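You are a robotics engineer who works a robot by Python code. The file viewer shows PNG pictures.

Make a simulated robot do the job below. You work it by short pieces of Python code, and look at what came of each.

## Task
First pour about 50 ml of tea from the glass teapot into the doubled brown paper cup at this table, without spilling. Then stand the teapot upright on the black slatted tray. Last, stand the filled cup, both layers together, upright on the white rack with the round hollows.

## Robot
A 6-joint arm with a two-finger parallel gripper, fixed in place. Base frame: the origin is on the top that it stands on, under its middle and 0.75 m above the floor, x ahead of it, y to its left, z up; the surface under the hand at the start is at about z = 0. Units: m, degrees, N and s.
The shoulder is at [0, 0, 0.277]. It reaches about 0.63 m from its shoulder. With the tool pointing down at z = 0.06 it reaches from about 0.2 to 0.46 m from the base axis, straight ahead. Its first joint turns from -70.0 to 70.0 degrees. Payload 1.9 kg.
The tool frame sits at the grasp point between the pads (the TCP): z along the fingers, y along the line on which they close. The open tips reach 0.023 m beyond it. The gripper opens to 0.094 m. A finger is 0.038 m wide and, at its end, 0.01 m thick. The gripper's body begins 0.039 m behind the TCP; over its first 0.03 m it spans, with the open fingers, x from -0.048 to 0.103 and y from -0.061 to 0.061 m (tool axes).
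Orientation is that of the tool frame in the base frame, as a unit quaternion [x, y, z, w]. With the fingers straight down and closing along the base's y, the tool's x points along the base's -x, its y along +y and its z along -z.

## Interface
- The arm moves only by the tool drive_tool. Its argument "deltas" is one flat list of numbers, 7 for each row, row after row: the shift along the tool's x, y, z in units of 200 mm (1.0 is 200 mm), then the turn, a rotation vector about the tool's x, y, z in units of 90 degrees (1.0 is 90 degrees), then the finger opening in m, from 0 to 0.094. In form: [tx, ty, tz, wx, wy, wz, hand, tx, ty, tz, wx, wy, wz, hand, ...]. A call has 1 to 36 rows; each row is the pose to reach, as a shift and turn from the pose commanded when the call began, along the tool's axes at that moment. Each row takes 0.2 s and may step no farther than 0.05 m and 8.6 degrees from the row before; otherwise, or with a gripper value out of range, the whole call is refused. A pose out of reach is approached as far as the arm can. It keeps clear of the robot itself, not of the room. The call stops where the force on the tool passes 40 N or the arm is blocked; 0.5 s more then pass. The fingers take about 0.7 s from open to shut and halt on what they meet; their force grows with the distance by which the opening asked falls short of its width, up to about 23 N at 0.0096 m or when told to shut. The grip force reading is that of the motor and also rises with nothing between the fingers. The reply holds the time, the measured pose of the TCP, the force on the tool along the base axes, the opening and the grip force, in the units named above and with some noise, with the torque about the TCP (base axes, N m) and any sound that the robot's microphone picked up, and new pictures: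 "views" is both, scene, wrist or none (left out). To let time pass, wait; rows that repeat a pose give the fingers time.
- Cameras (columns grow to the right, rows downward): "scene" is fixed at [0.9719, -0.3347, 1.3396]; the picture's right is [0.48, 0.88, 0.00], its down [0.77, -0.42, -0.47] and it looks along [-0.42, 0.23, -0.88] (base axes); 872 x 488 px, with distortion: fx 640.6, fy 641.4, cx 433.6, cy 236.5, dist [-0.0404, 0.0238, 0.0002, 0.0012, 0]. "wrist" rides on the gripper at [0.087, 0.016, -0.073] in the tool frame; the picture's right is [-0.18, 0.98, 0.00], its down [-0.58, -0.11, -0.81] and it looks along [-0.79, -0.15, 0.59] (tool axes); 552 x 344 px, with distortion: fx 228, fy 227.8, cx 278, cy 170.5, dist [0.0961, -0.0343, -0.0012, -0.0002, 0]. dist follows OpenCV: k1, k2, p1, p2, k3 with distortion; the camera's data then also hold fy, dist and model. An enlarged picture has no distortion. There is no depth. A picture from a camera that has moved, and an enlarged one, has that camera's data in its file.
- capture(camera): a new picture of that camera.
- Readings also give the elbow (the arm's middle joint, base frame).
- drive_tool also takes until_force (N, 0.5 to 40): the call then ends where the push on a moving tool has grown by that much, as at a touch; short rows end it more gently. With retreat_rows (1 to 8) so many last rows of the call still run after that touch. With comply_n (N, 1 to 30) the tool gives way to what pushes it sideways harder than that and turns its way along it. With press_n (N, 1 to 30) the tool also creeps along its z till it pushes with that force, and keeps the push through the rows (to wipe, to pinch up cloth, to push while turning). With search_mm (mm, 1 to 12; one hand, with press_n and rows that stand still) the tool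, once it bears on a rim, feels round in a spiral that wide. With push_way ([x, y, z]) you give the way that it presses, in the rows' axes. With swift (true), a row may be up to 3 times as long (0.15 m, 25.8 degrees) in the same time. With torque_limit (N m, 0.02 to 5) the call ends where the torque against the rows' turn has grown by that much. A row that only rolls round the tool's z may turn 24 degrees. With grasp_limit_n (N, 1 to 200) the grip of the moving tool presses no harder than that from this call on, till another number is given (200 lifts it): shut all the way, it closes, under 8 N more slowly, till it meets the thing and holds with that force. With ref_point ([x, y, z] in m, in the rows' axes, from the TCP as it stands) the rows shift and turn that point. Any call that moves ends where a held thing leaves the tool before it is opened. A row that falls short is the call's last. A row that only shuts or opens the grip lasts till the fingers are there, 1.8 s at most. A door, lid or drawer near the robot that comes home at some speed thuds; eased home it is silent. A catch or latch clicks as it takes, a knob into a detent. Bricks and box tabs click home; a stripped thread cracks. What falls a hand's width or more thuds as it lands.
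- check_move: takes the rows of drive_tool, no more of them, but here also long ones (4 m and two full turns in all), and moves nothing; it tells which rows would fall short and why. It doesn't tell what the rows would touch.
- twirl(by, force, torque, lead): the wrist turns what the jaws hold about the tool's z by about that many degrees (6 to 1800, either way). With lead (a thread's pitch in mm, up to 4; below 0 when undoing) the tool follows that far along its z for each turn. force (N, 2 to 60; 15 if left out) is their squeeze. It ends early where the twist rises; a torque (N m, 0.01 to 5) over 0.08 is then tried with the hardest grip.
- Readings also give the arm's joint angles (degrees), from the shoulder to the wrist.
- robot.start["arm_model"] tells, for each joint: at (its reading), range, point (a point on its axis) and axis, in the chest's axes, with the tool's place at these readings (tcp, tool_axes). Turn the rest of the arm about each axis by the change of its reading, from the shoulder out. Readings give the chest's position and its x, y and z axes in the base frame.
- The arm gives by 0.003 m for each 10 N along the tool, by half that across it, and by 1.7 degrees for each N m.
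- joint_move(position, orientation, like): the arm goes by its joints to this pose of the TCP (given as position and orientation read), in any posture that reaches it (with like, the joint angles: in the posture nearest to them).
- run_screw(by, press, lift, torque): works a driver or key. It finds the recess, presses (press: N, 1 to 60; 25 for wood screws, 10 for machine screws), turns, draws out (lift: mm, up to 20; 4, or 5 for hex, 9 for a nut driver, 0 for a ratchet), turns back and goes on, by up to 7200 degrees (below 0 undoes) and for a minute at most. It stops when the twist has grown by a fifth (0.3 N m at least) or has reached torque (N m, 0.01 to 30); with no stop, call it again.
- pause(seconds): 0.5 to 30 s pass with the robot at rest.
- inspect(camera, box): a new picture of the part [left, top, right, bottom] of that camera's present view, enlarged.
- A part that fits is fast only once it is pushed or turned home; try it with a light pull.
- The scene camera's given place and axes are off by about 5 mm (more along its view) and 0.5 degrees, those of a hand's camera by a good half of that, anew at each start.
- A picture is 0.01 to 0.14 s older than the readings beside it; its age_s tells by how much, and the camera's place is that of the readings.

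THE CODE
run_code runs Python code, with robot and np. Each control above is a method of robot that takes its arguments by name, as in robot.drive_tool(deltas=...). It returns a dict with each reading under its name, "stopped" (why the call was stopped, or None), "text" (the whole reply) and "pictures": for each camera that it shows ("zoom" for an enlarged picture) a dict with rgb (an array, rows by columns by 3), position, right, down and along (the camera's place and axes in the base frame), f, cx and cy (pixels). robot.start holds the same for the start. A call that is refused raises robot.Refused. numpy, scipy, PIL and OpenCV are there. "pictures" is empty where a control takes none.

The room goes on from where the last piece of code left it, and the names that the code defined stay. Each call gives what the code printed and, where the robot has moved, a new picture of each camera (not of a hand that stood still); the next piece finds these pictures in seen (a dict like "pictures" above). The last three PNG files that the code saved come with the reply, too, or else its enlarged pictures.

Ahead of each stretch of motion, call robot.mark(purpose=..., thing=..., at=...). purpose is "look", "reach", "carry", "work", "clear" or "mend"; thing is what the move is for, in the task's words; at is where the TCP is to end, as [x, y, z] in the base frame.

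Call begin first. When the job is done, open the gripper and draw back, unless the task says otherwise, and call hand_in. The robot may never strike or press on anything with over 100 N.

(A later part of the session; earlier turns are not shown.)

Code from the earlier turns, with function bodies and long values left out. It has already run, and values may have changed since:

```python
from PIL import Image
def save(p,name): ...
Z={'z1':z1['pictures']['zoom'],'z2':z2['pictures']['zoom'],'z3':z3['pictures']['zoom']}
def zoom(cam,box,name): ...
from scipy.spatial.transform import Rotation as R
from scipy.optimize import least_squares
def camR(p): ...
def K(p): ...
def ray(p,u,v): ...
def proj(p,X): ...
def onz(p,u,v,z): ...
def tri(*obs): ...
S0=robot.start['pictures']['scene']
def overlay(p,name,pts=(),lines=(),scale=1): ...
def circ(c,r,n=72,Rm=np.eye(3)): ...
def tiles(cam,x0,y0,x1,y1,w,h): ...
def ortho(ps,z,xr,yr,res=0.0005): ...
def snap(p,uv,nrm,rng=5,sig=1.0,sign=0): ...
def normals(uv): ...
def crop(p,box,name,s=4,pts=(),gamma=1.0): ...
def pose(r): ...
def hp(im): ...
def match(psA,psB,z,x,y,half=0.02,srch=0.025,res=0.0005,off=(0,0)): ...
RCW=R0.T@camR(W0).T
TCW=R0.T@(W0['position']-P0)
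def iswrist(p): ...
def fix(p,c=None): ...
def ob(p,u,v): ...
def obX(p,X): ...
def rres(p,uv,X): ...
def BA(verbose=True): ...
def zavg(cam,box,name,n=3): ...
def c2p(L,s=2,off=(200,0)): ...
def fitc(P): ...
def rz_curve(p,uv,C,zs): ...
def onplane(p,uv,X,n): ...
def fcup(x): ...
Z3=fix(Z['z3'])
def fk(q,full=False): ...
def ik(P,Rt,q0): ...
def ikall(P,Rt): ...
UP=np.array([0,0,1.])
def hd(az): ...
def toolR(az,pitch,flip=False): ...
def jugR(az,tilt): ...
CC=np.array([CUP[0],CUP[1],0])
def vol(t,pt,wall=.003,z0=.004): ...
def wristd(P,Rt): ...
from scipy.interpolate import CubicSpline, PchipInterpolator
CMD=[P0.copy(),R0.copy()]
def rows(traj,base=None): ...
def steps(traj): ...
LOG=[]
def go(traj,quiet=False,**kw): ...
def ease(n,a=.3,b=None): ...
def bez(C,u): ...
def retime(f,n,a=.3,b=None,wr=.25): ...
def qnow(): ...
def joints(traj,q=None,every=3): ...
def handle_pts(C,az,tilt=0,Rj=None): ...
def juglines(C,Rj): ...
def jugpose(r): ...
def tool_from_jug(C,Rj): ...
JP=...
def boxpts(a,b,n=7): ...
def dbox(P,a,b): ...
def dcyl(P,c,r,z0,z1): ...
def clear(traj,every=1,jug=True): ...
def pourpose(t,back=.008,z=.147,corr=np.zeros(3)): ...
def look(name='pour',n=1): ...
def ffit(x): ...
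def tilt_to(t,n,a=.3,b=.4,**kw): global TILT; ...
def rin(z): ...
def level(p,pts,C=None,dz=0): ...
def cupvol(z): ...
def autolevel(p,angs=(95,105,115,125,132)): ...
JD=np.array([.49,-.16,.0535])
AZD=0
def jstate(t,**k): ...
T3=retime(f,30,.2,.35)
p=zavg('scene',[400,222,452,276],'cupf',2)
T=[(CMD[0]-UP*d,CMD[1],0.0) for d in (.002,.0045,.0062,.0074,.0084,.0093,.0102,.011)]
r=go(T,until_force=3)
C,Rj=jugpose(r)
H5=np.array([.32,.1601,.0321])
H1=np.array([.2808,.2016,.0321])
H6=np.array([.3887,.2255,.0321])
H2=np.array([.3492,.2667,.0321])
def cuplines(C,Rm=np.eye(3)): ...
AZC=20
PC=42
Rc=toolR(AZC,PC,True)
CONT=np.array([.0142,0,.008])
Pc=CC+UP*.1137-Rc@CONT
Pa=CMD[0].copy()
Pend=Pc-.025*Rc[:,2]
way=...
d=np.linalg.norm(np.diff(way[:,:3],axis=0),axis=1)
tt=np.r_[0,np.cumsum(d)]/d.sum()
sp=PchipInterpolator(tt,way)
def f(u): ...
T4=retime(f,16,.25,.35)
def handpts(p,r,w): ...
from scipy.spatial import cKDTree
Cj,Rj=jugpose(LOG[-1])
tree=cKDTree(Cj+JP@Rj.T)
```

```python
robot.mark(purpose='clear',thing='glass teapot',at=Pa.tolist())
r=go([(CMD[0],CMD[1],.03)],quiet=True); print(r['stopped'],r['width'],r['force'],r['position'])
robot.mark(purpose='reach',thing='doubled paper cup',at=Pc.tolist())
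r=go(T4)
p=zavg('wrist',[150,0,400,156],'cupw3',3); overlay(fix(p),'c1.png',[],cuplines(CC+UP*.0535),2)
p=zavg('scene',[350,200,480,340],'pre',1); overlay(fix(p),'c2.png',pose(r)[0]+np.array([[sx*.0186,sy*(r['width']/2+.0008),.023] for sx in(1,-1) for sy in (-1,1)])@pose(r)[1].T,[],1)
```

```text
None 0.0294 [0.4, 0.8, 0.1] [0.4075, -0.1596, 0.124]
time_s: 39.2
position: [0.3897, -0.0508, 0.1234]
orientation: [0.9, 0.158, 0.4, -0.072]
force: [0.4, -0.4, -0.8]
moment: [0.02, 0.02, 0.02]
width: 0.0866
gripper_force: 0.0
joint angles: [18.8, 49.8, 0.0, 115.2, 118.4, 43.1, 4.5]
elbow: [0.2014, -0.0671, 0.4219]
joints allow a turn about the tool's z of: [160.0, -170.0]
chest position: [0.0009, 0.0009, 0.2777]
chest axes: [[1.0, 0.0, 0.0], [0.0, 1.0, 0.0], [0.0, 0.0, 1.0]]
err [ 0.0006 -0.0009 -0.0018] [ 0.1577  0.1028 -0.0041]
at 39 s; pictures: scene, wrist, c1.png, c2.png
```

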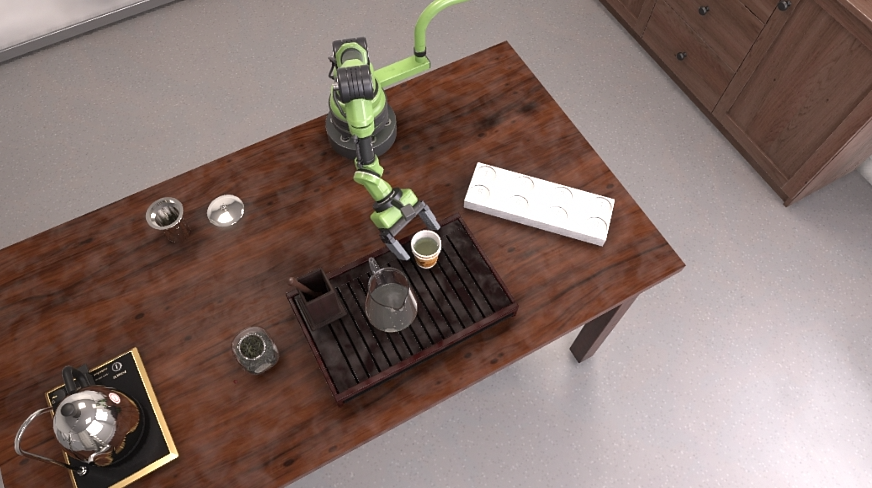

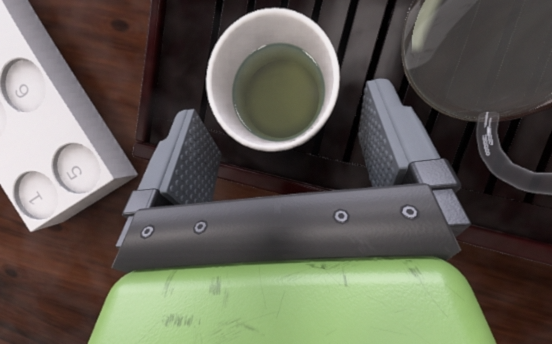

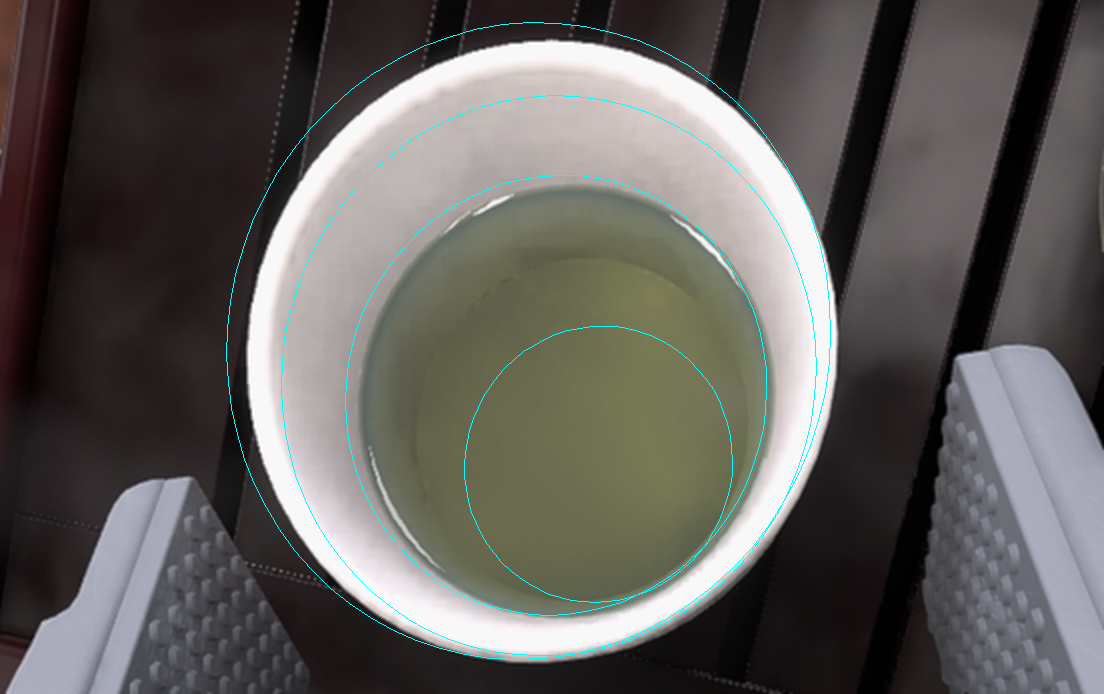

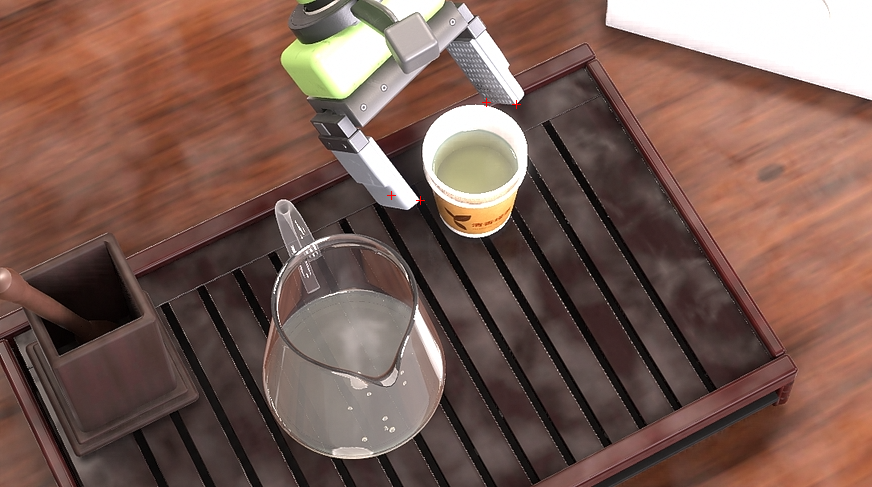

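```python
def campose_tool(p):
    Rt=camR(p).T@RCW.T; return p['position']-Rt@TCW,Rt
def fit_ring(p,C,rad,rng=12,mask=None,freez=True,sign=0):
    C=np.array(C,float)
    for it in range(3):
        uv=proj(p,circ(C,rad,73)); n=normals(uv); e,st=snap(p,uv,n,rng if it==0 else 3,sign=sign)
        H,W=p['rgb'].shape[:2]; ok=(e[:,0]>3)&(e[:,0]<W-4)&(e[:,1]>3)&(e[:,1]<H-4)
        if mask is not None: ok&=mask(np.linspace(0,360,73))
        e=e[ok]; rs=[ray(p,*q) for q in e]; o=rs[0][0]; D=np.array([x[1] for x in rs])
        def g(x):
            z=x[2] if freez else C[2]; rr=rad if freez else x[2]
            P=o+D*((z-o[2])/D[:,2])[:,None]; return np.linalg.norm(P[:,:2]-x[:2],axis=1)-rr
        s=least_squares(g,[C[0],C[1],C[2] if freez else rad],loss='cauchy',f_scale=.0003)
        if freez: C=s.x
        else: C=np.r_[s.x[:2],C[2]]; rad=s.x[2]
    return C,rad,float(np.median(np.abs(s.fun)))
p=Z['cupw3']; Cw,_,e=fit_ring(fix(p),CC+[-.001,-.0015,.126],.0321); Pt,Rt=campose_tool(p); print(Cw,e,Pt,Rt.T@(Cw-Pt))
print(fit_ring(fix(Z['cupw2']),CC+[-.002,-.002,.127],.0321,8,mask=lambda a:(a<170)))
print('tea',fit_ring(fix(p),Cw-UP*.0227,rin(.1052),6)[0]-Cw)
Pwant=Cw-UP*.0142-Rc@CONT; print(Pwant-Pt,Pc-Pend)
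```

```text
[ 0.4209 -0.0393  0.1254] 5.1733896779621036e-05 [ 0.3887 -0.0521  0.1209] [ 0.0265 -0.001   0.0228]
(array([ 0.4187, -0.0375,  0.1259]), 0.0321, 4.448700957053464e-06)
tea [ 0.0001  0.0001 -0.0227]
[ 0.0177  0.0075 -0.0149] [ 0.0175  0.0064 -0.0167]
at 39 s; pictures: none, as the robot has not moved
```

```python
dP=Pwant-Pt; Ps=CMD[0].copy()
T=[(Ps+dP*u,Rc,.088-.010*u) for u in ease(4,.4)]+[(Ps+dP,Rc,0.0)]
r=go(T,grasp_limit_n=3); RC=r
p=zavg('wrist',[130,20,430,230],'cupw4',2); Pt,Rt=campose_tool(p)
Cw,_,e=fit_ring(fix(p),Pt+Rt@CONT+UP*.0142,.0321); REL0=Rt.T@(Cw-Pt); print(Cw,e,REL0,Rt.T@(Cw-UP*.0142-Pt))
overlay(fix(p),'c1.png',[],[circ(Cw,.0321)],2)
p=zavg('scene',[390,205,465,280],'cupg',1); overlay(fix(p),'c2.png',[],cuplines(CC+UP*.0535)[::2],1)
```

```text
time_s: 41.5
position: [0.4065, -0.0419, 0.1086]
orientation: [0.9, 0.158, 0.4, -0.072]
force: [0.1, -0.7, 0.2]
moment: [0.0, -0.01, -0.02]
width: 0.0636
gripper_force: 1.8
joint angles: [16.4, 54.2, 0.0, 109.8, 120.6, 41.8, 5.6]
elbow: [0.2147, -0.0616, 0.4073]
joints allow a turn about the tool's z of: [160.0, -170.0]
chest position: [0.0009, 0.0009, 0.2777]
chest axes: [[1.0, 0.0, 0.0], [0.0, 1.0, 0.0], [0.0, 0.0, 1.0]]
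err [-0.0003  0.0005 -0.0017] [ 0.1577  0.1028 -0.0041]
[ 0.4189 -0.0377  0.1265] 5.632618546858037e-05 [ 0.0252 -0.0005 -0.001 ] [ 0.0146 -0.0005  0.0084]
at 42 s; pictures: scene, wrist, c1.png, c2.png
```

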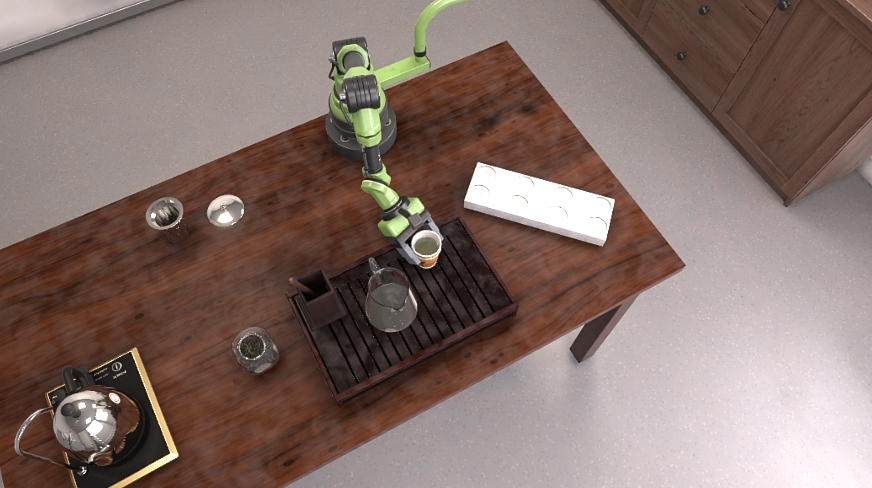

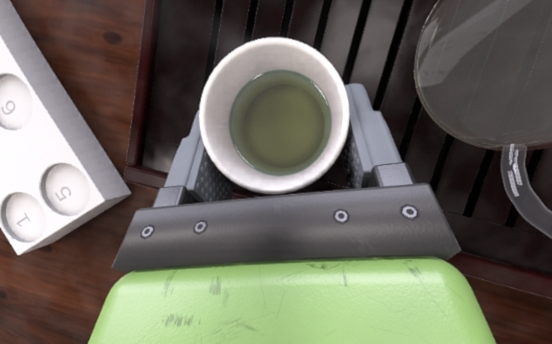

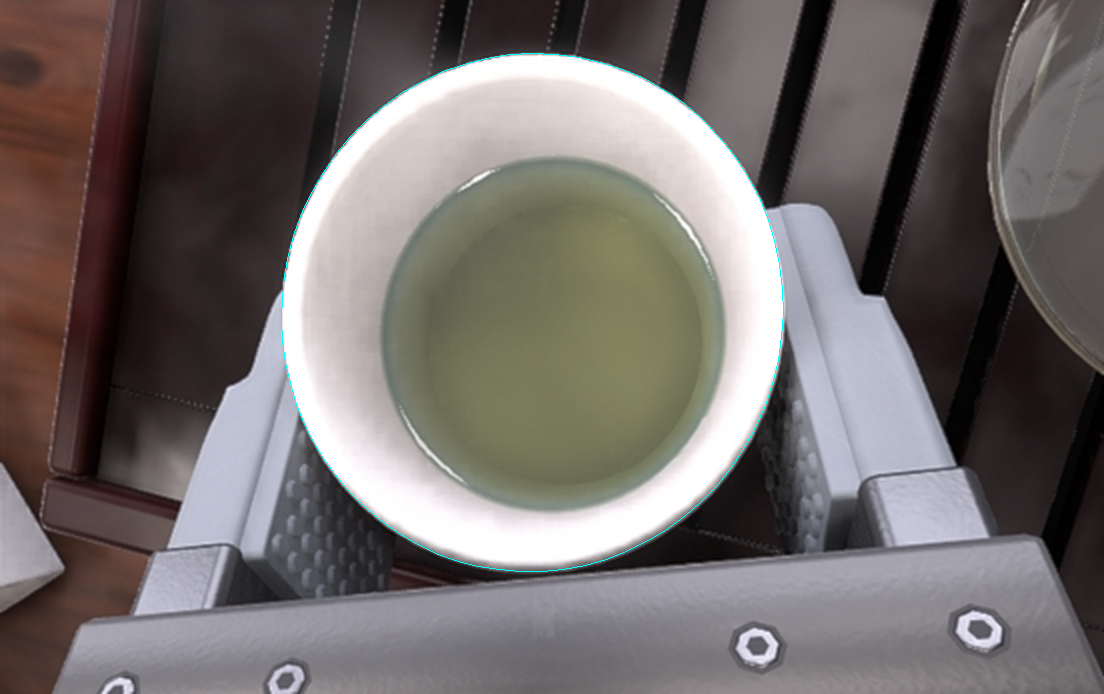

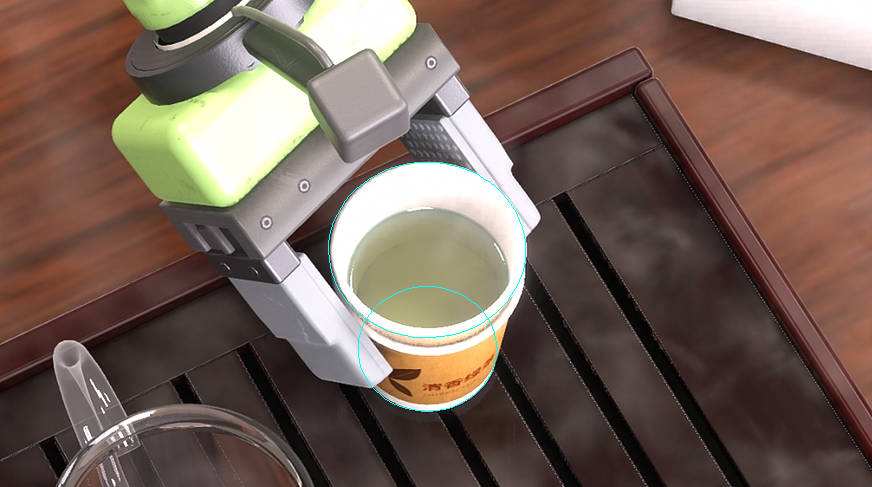

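```python
p=zavg('scene',[490,175,565,235],'h6',2); Hs,hr,e=fit_ring(fix(p),H6,.0261,4,freez=False); print(Hs,hr,e)
overlay(fix(p),'c1.png',[Hs],[circ(Hs,hr)],1)
robot.mark(purpose='carry',thing='doubled paper cup',at=[0.379,0.214,0.082])
Ps=CMD[0].copy(); PCUP=Ps.copy()
r=go([(Ps+UP*.025*u,Rc,0.0) for u in ease(6,.5)])
p=zavg('wrist',[130,20,430,230],'cupw5',1); Pt,Rt=campose_tool(p)
Cw,_,e=fit_ring(fix(p),Pt+Rt@REL0,.0321); print(Rt.T@(Cw-Pt)-REL0)
p=zavg('scene',[390,205,465,280],'cupl',1); overlay(fix(p),'c2.png',[],cuplines(CC+UP*(.0535+.025))[::2],1)
```

```text
[0.3889 0.2251 0.0321] 0.02596935946701625 0.0001695455278441088
time_s: 43.0
position: [0.406, -0.0426, 0.1341]
orientation: [0.901, 0.158, 0.399, -0.071]
force: [0.9, -0.2, 0.1]
moment: [-0.01, 0.0, 0.01]
width: 0.0624
gripper_force: 3.2
joint angles: [16.4, 49.1, 0.0, 110.8, 116.8, 38.7, 12.0]
elbow: [0.2047, -0.0617, 0.4267]
joints allow a turn about the tool's z of: [160.0, -180.0]
chest position: [0.0009, 0.0009, 0.2777]
chest axes: [[1.0, 0.0, 0.0], [0.0, 1.0, 0.0], [0.0, 0.0, 1.0]]
err [-0.0008 -0.0002 -0.0012] [ 0.0283  0.2335 -0.0601]
[0.     0.0002 0.0002]
at 43 s; pictures: scene, wrist, c1.png, c2.png
```

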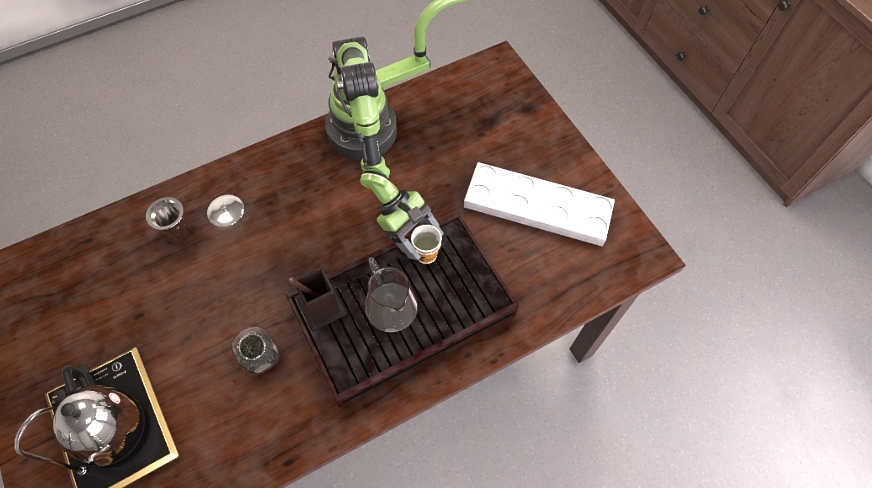

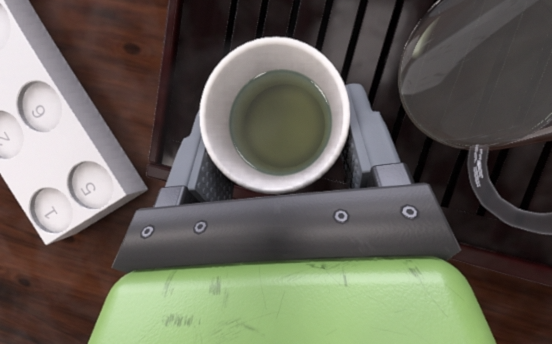

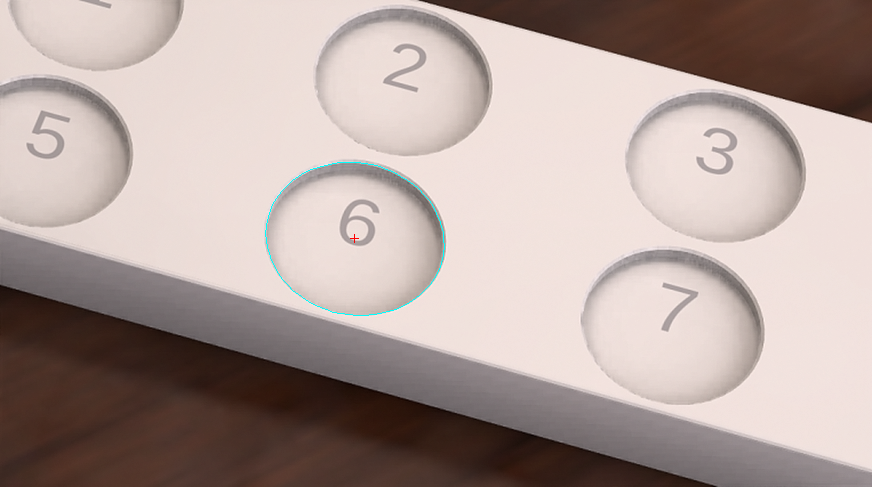

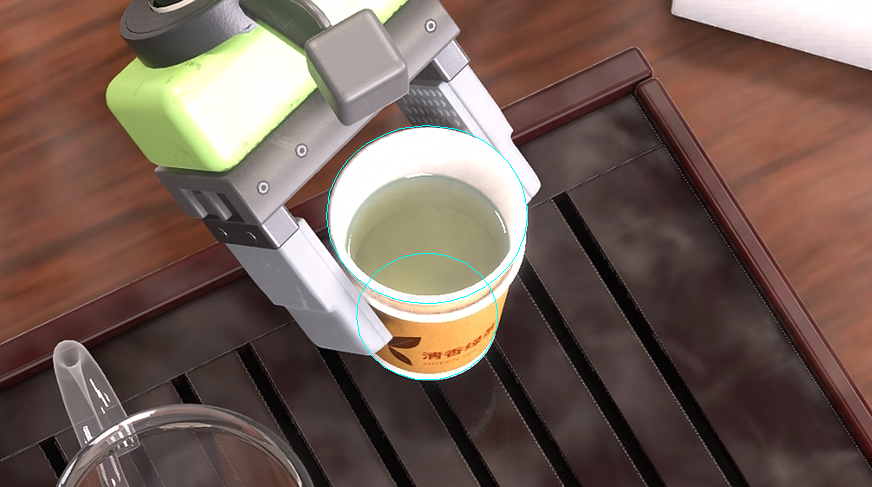

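```python
B=Rc.T@(CC+UP*.0535-PCUP); B0=CMD[0]+CMD[1]@B; H=np.array([.3888,.2253,.0321]); AZR=50
C=[[*B0,20],[*(B0+[0,.04,.03]),24],[*(H+[.003,-.01,.075]),50],[*(H+UP*.007),AZR]]
def f(u):
    c=bez(C,np.array([u]))[0]; Rt=toolR(c[3],PC,True); return c[:3]-Rt@B,Rt,0.0
T5=retime(f,20,.35,.45); print(steps(T5)); print(np.array([p+r@B for p,r,w in T5])[::2]); joints(T5)
ck=robot.check_move(deltas=rows(T5))['text']; print(ck)
assert 'every row' in ck
r=go(T5)
p=zavg('scene',[485,165,565,235],'over',2); overlay(fix(p),'c1.png',[],cuplines(H+UP*.007)[::2]+[circ(H,.026)],1); crop(p,(200,60,680,487),'c2.png',2)
```

```text
(np.float64(0.023142432335865677), np.float64(2.7651547294276013))
[[ 0.4211 -0.0379  0.0787]
 [ 0.4208 -0.0294  0.0835]
 [ 0.4185 -0.0014  0.0916]
 [ 0.4137  0.0426  0.0966]
 [ 0.408   0.0897  0.0966]
 [ 0.4019  0.1365  0.0915]
 [ 0.3958  0.1805  0.0802]
 [ 0.3912  0.2117  0.0625]
 [ 0.3892  0.2237  0.0456]
 [ 0.3888  0.2253  0.0394]]
0 [ 0.407 -0.042  0.136] [ 16.  49. 111. 117.  39.  12.] 0.0
3 [ 0.406 -0.023  0.144] [ 13.  47. 112. 117.  38.  13.] 0.0
6 [0.4   0.036 0.153] [  5.  44. 115. 119.  37.  13.] 0.0
9 [0.393 0.105 0.152] [ -6.  45. 114. 122.  36.  13.] 0.0
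12 [0.385 0.171 0.137] [-16.  49. 109. 124.  35.  13.] 0.0
15 [0.38  0.209 0.11 ] [-21.  56. 104. 127.  36.  10.] 0.0
18 [0.379 0.215 0.096] [-22.  58. 102. 129.  37.   8.] 0.0
19 [0.379 0.215 0.096] [-22.  59. 102. 129.  37.   8.] 0.0
every row is in reach
time_s: 47.1
position: [0.3784, 0.2146, 0.0932]
orientation: [0.828, 0.387, 0.368, -0.17]
force: [0.2, -0.1, -0.3]
moment: [-0.03, 0.0, 0.02]
width: 0.0624
gripper_force: 2.1
joint angles: [-21.8, 58.9, 0.0, 102.3, 129.7, 37.3, 6.6]
elbow: [0.2169, 0.0891, 0.3867]
joints allow a turn about the tool's z of: [160.0, -180.0]
chest position: [0.0009, 0.0009, 0.2777]
chest axes: [[1.0, 0.0, 0.0], [0.0, 1.0, 0.0], [0.0, 0.0, 1.0]]
err [-0.0002  0.     -0.0027] [-0.2473 -0.0403  0.0175]
at 47 s; pictures: scene, wrist, c1.png, c2.png
```

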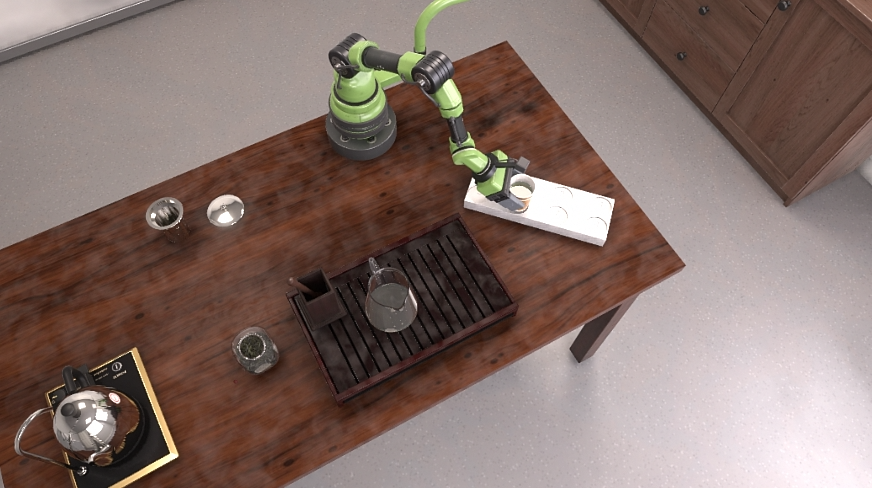

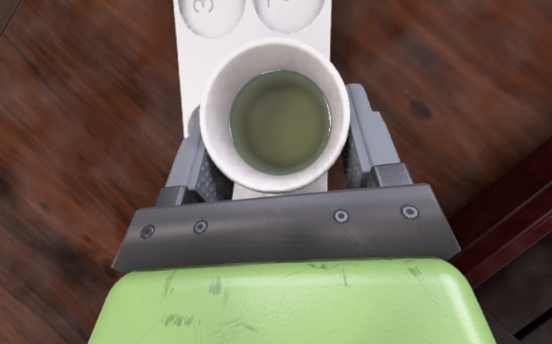

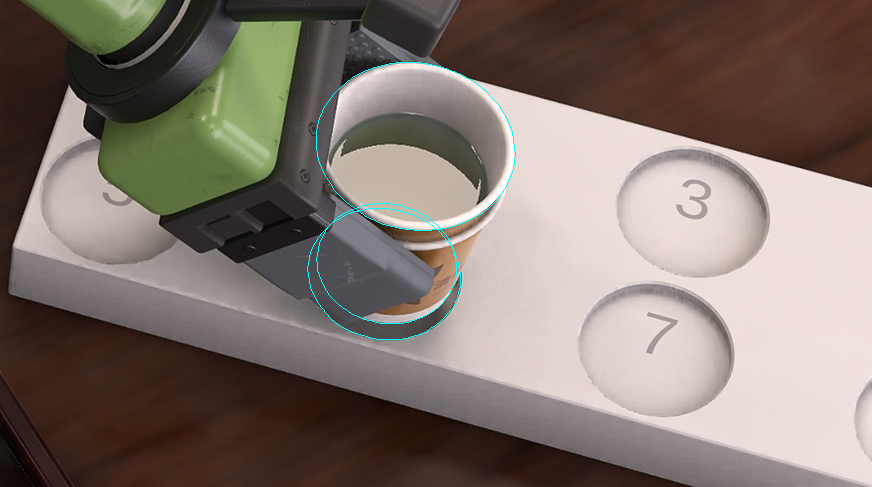

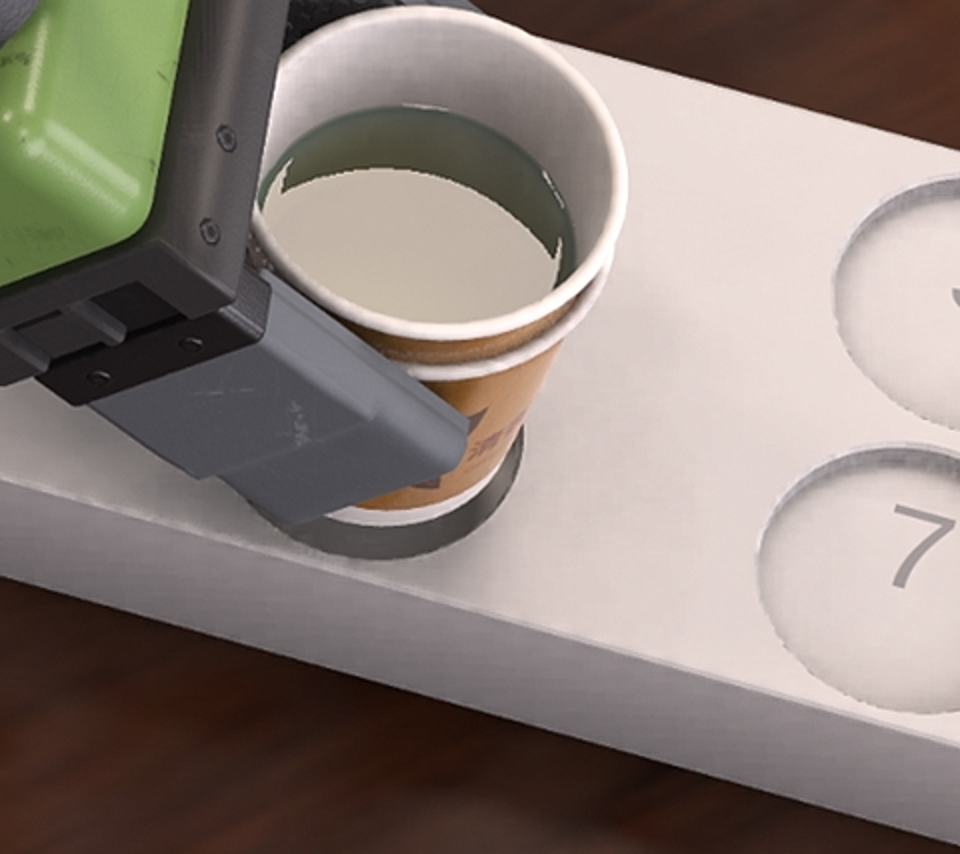

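```python
po=fix(Z['over']); ph=fix(Z['h6'])
H3,r3,_=fit_ring(ph,onz(ph,715,166,.0321),.026,4,freez=False); H7,r7,_=fit_ring(ph,onz(ph,672,325,.0321),.026,4,freez=False); print(H3,r3,H7,r7)
bp=c2p([(335,519),(360,525),(390,527),(420,522),(450,511),(480,491),(505,458)],2,(200,60)); bp,_=snap(po,bp,normals(bp),2)
for z in (.037,.039,.041):
    P=np.array([onz(po,*q,z) for q in bp]); s=least_squares(lambda x:np.linalg.norm(P[:,:2]-x,axis=1)-.0237,H[:2]); print(z,'bottom',s.x-H[:2],'top',fit_ring(po,[*H[:2],z+.0744],.0322,3,mask=lambda a:(a>40)&(a<170),freez=False)[0][:2]-H[:2])
p=zavg('wrist',[140,0,400,200],'overw',2); Pt,Rt=campose_tool(p); pw=fix(p)
Cw,_,e=fit_ring(pw,Pt+Rt@REL0,.0321,3); print('slip',Rt.T@(Cw-Pt)-REL0,'cup bottom',Cw-UP*.0744-H)
cs=[onz(Z3,*q,.0321) for q in [(115,235),(171,74),(752,231),(713,403),(115,235)]]
edges=[np.linspace(cs[1]*.75+cs[2]*.25,cs[1]*.3+cs[2]*.7,20),np.linspace(cs[0]*.75+cs[3]*.25,cs[0]*.3+cs[3]*.7,20)]
overlay(pw,'c1.png',[],[circ(H3,.026),circ(H7,.026),circ(H2,.026),circ(H,.026),circ(Cw,.0321),circ(Cw-UP*.0744,.0237)]+edges,2)
```

```text
[0.4183 0.3316 0.0321] 0.025915656997029243 [0.4575 0.2905 0.0321] 0.025968388607928036
0.037 bottom [-0.0012  0.0012] top [-0.0014  0.001 ]
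0.039 bottom [-0.0003  0.0003] top [-0.0004  0.0001]
0.041 bottom [ 0.0005 -0.0006] top [ 0.0005 -0.0008]
slip [-0.0001  0.0002  0.0003] cup bottom [-0.0019  0.0007  0.0048]
at 47 s; pictures: c1.png
```

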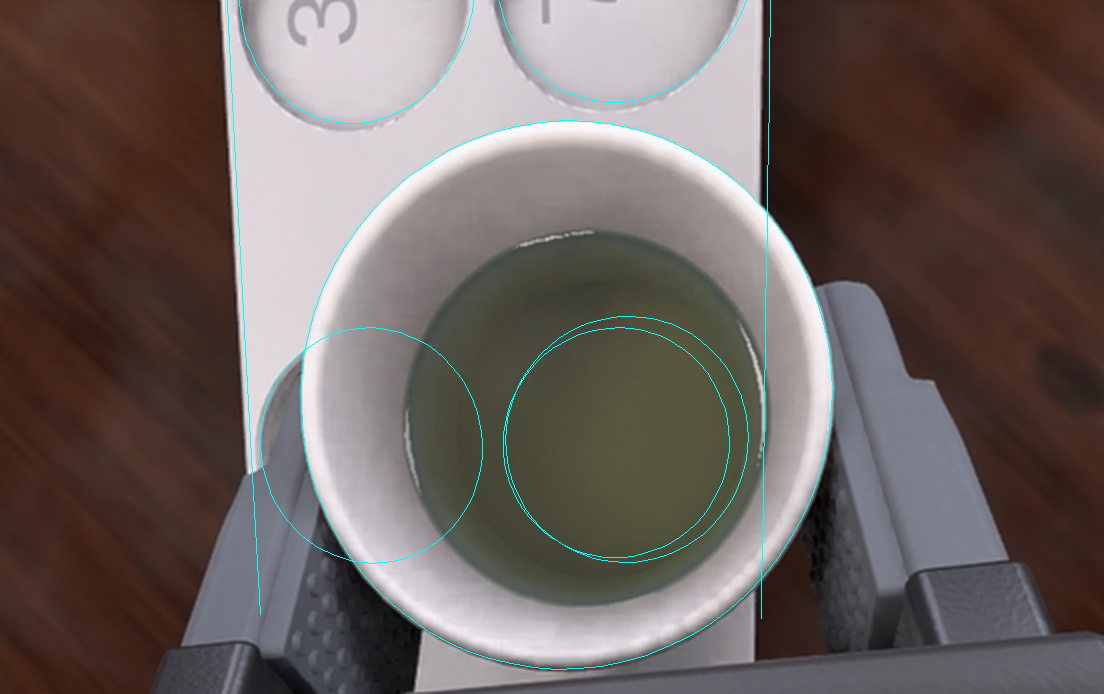

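```python
Ps=CMD[0].copy(); Rr=CMD[1].copy()
T=[(Ps-UP*d,Rr,0.0) for d in (.0015,.004,.0065,.0085,.010,.0112,.0122,.013,.0137,.0144)]
r=go(T,until_force=1.8); print(r['stopped'],pose(r)[0]+pose(r)[1]@B)
p=zavg('wrist',[140,0,400,200],'downw',1); Pt,Rt=campose_tool(p); pw=fix(p)
Cw,_,e=fit_ring(pw,Pt+Rt@REL0,.0321,6); print('slip',Rt.T@(Cw-Pt)-REL0,'cup bottom',Cw-UP*.0744-H)
p=zavg('scene',[485,165,565,235],'down',1); overlay(fix(p),'c1.png',[],cuplines(H-UP*.005)[:1]+[circ(H,.026)],1); crop(p,(200,60,680,487),'c2.png',2)
```

```text
time_s: 49.3
position: [0.3789, 0.2143, 0.0813]
orientation: [0.828, 0.386, 0.368, -0.17]
force: [-0.1, 0.8, -0.7]
moment: [-0.07, 0.01, -0.02]
width: 0.0627
gripper_force: 2.3
joint angles: [-21.9, 61.3, 0.0, 101.2, 130.7, 38.4, 4.8]
elbow: [0.2201, 0.0899, 0.3782]
joints allow a turn about the tool's z of: [160.0, -170.0]
chest position: [0.0009, 0.0009, 0.2777]
chest axes: [[1.0, 0.0, 0.0], [0.0, 1.0, 0.0], [0.0, 0.0, 1.0]]
stopped in row 9: the force on the tool changed by as much as was asked; the commanded pose now lies on the row's line, as far along as the tool got
err [ 0.0003 -0.0003 -0.0002] [-0.2051 -0.0206 -0.0774]
stopped in row 9: the force on the tool changed by as much as was asked; the commanded pose now lies on the row's line, as far along as the tool got [0.3892 0.2248 0.0245]
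slip [ 0.0005  0.0003 -0.0003] cup bottom [-0.0012 -0.0007 -0.0054]
at 49 s; pictures: scene, wrist, c1.png, c2.png
```

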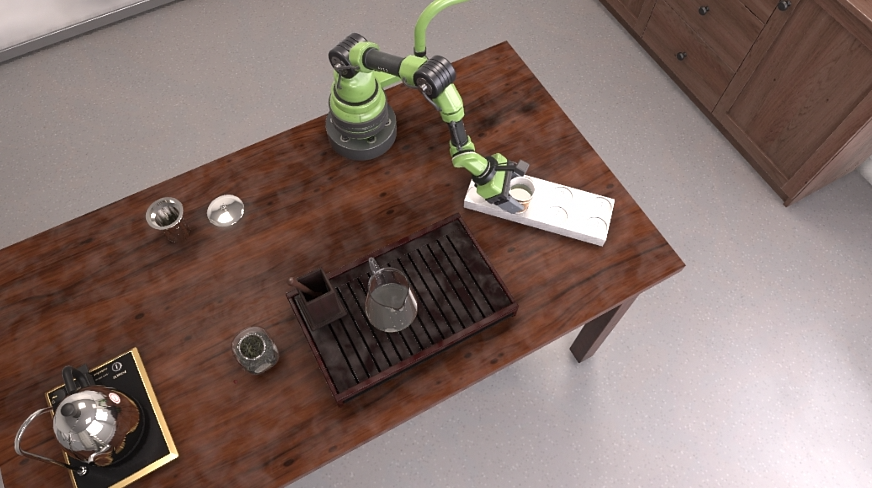

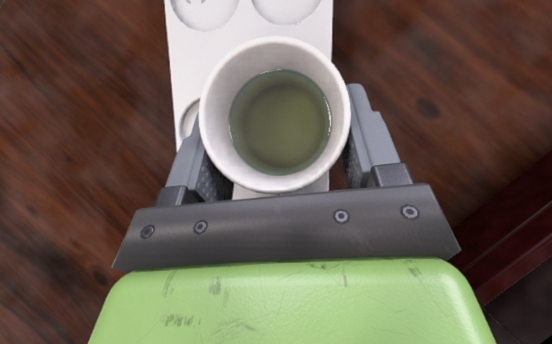

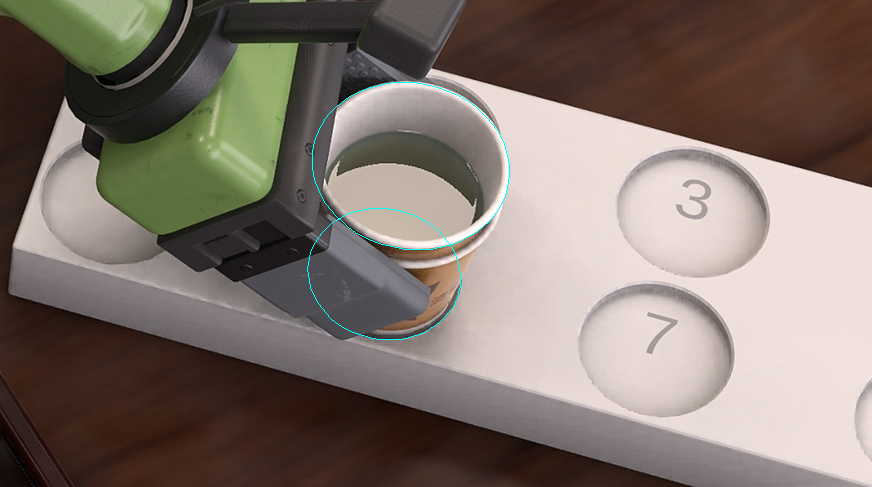

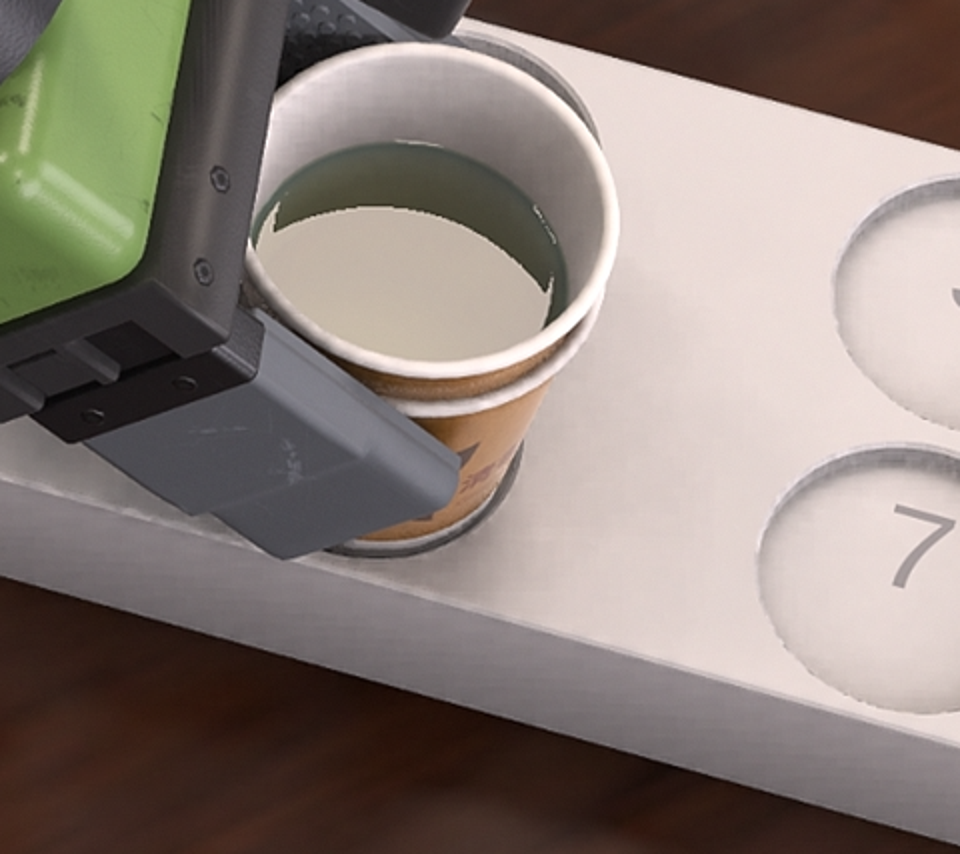

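```python
Ps=CMD[0].copy(); Rr=CMD[1].copy(); Pe=Ps-.08*Rr[:,2]+UP*.08
T6=[(p,Rr,.09) for p in bez([Ps,Ps-.075*Rr[:,2],Pe],ease(10,.4))]
joints(T6); ck=robot.check_move(deltas=rows(T6))['text']; print(ck); assert 'every row' in ck
robot.mark(purpose='clear',thing='doubled paper cup',at=Pe.tolist())
r=go([(Ps,Rr,.09)],quiet=True); print(r['width'],r['stopped']); assert r['width']>.078
r=go(T6)
p=zavg('scene',[490,165,555,225],'fin',2); pf=fix(p)
Cf,rf,e=fit_ring(pf,H+UP*(.0744-.005),.0322,3,mask=lambda a:(a>60)&(a<220),freez=False); print(Cf-H,rf)
overlay(pf,'c1.png',[],[],1)
p=zavg('scene',[270,170,540,410],'fin2',1); save(p,'c2.png')
Sf=robot.capture(camera='scene')['pictures']['scene']
Image.fromarray(np.clip(np.abs(Sf['rgb'].astype(int)-S0['rgb'])*3,0,255).astype(np.uint8)).save('c3.png')
```

```text
0 [0.378 0.214 0.082] [-22.  61. 101. 130.  38.   5.] 0.0
3 [0.359 0.19  0.119] [-19.  51. 113. 128.  41.   4.] 0.0
6 [0.342 0.171 0.187] [-16.  35. 121. 116.  35.  18.] 0.0
9 [0.341 0.169 0.215] [-16.  29. 120. 107.  31.  30.] 0.0
every row is in reach
0.0898 None
time_s: 52.3
position: [0.3396, 0.1681, 0.2167]
orientation: [0.828, 0.386, 0.368, -0.17]
force: [-0.7, -0.6, 0.0]
moment: [0.0, -0.02, -0.01]
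width: 0.0898
gripper_force: 0.0
joint angles: [-15.9, 29.1, 0.0, 120.4, 106.7, 31.3, 30.2]
elbow: [0.14, 0.0422, 0.4871]
joints allow a turn about the tool's z of: [140.0, -200.0]
chest position: [0.0009, 0.0009, 0.2777]
chest axes: [[1.0, 0.0, 0.0], [0.0, 1.0, 0.0], [0.0, 0.0, 1.0]]
err [-0.001  -0.0009  0.0017] [0. 0. 0.]
[-0.0005  0.0012  0.0694] 0.03131951993760097
at 52 s; pictures: scene, wrist, c1.png, c2.png, c3.png
```

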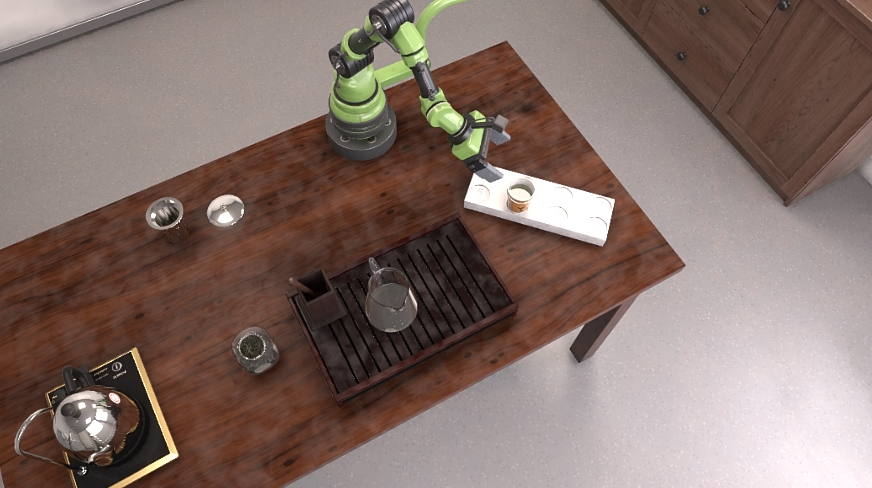

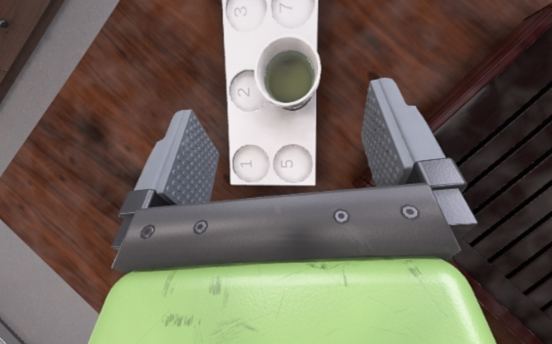

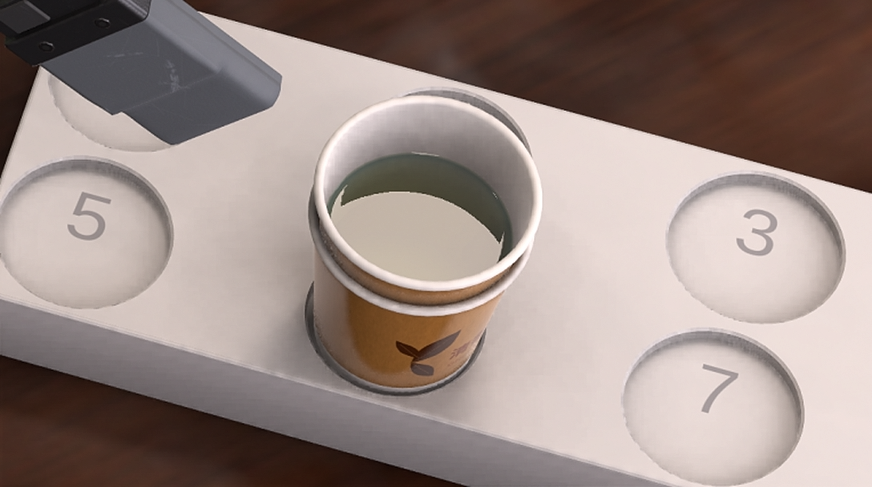

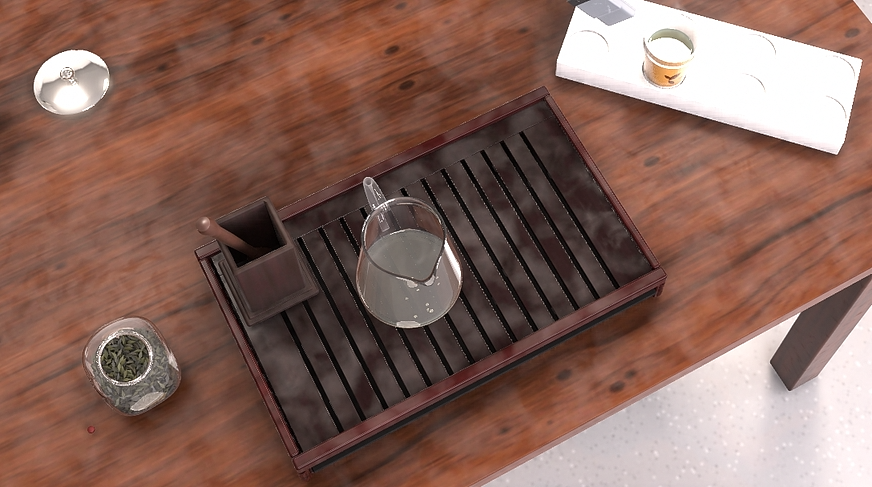

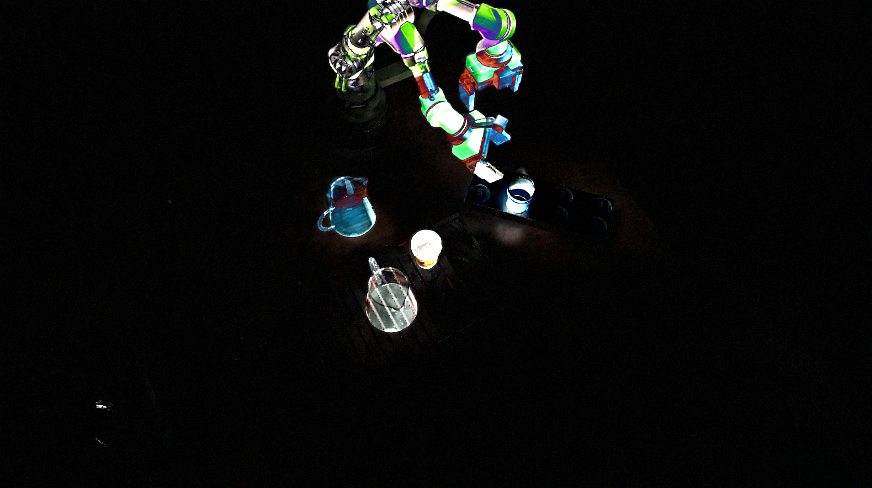

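Request:
hand_in()

```text
Handed in.
```

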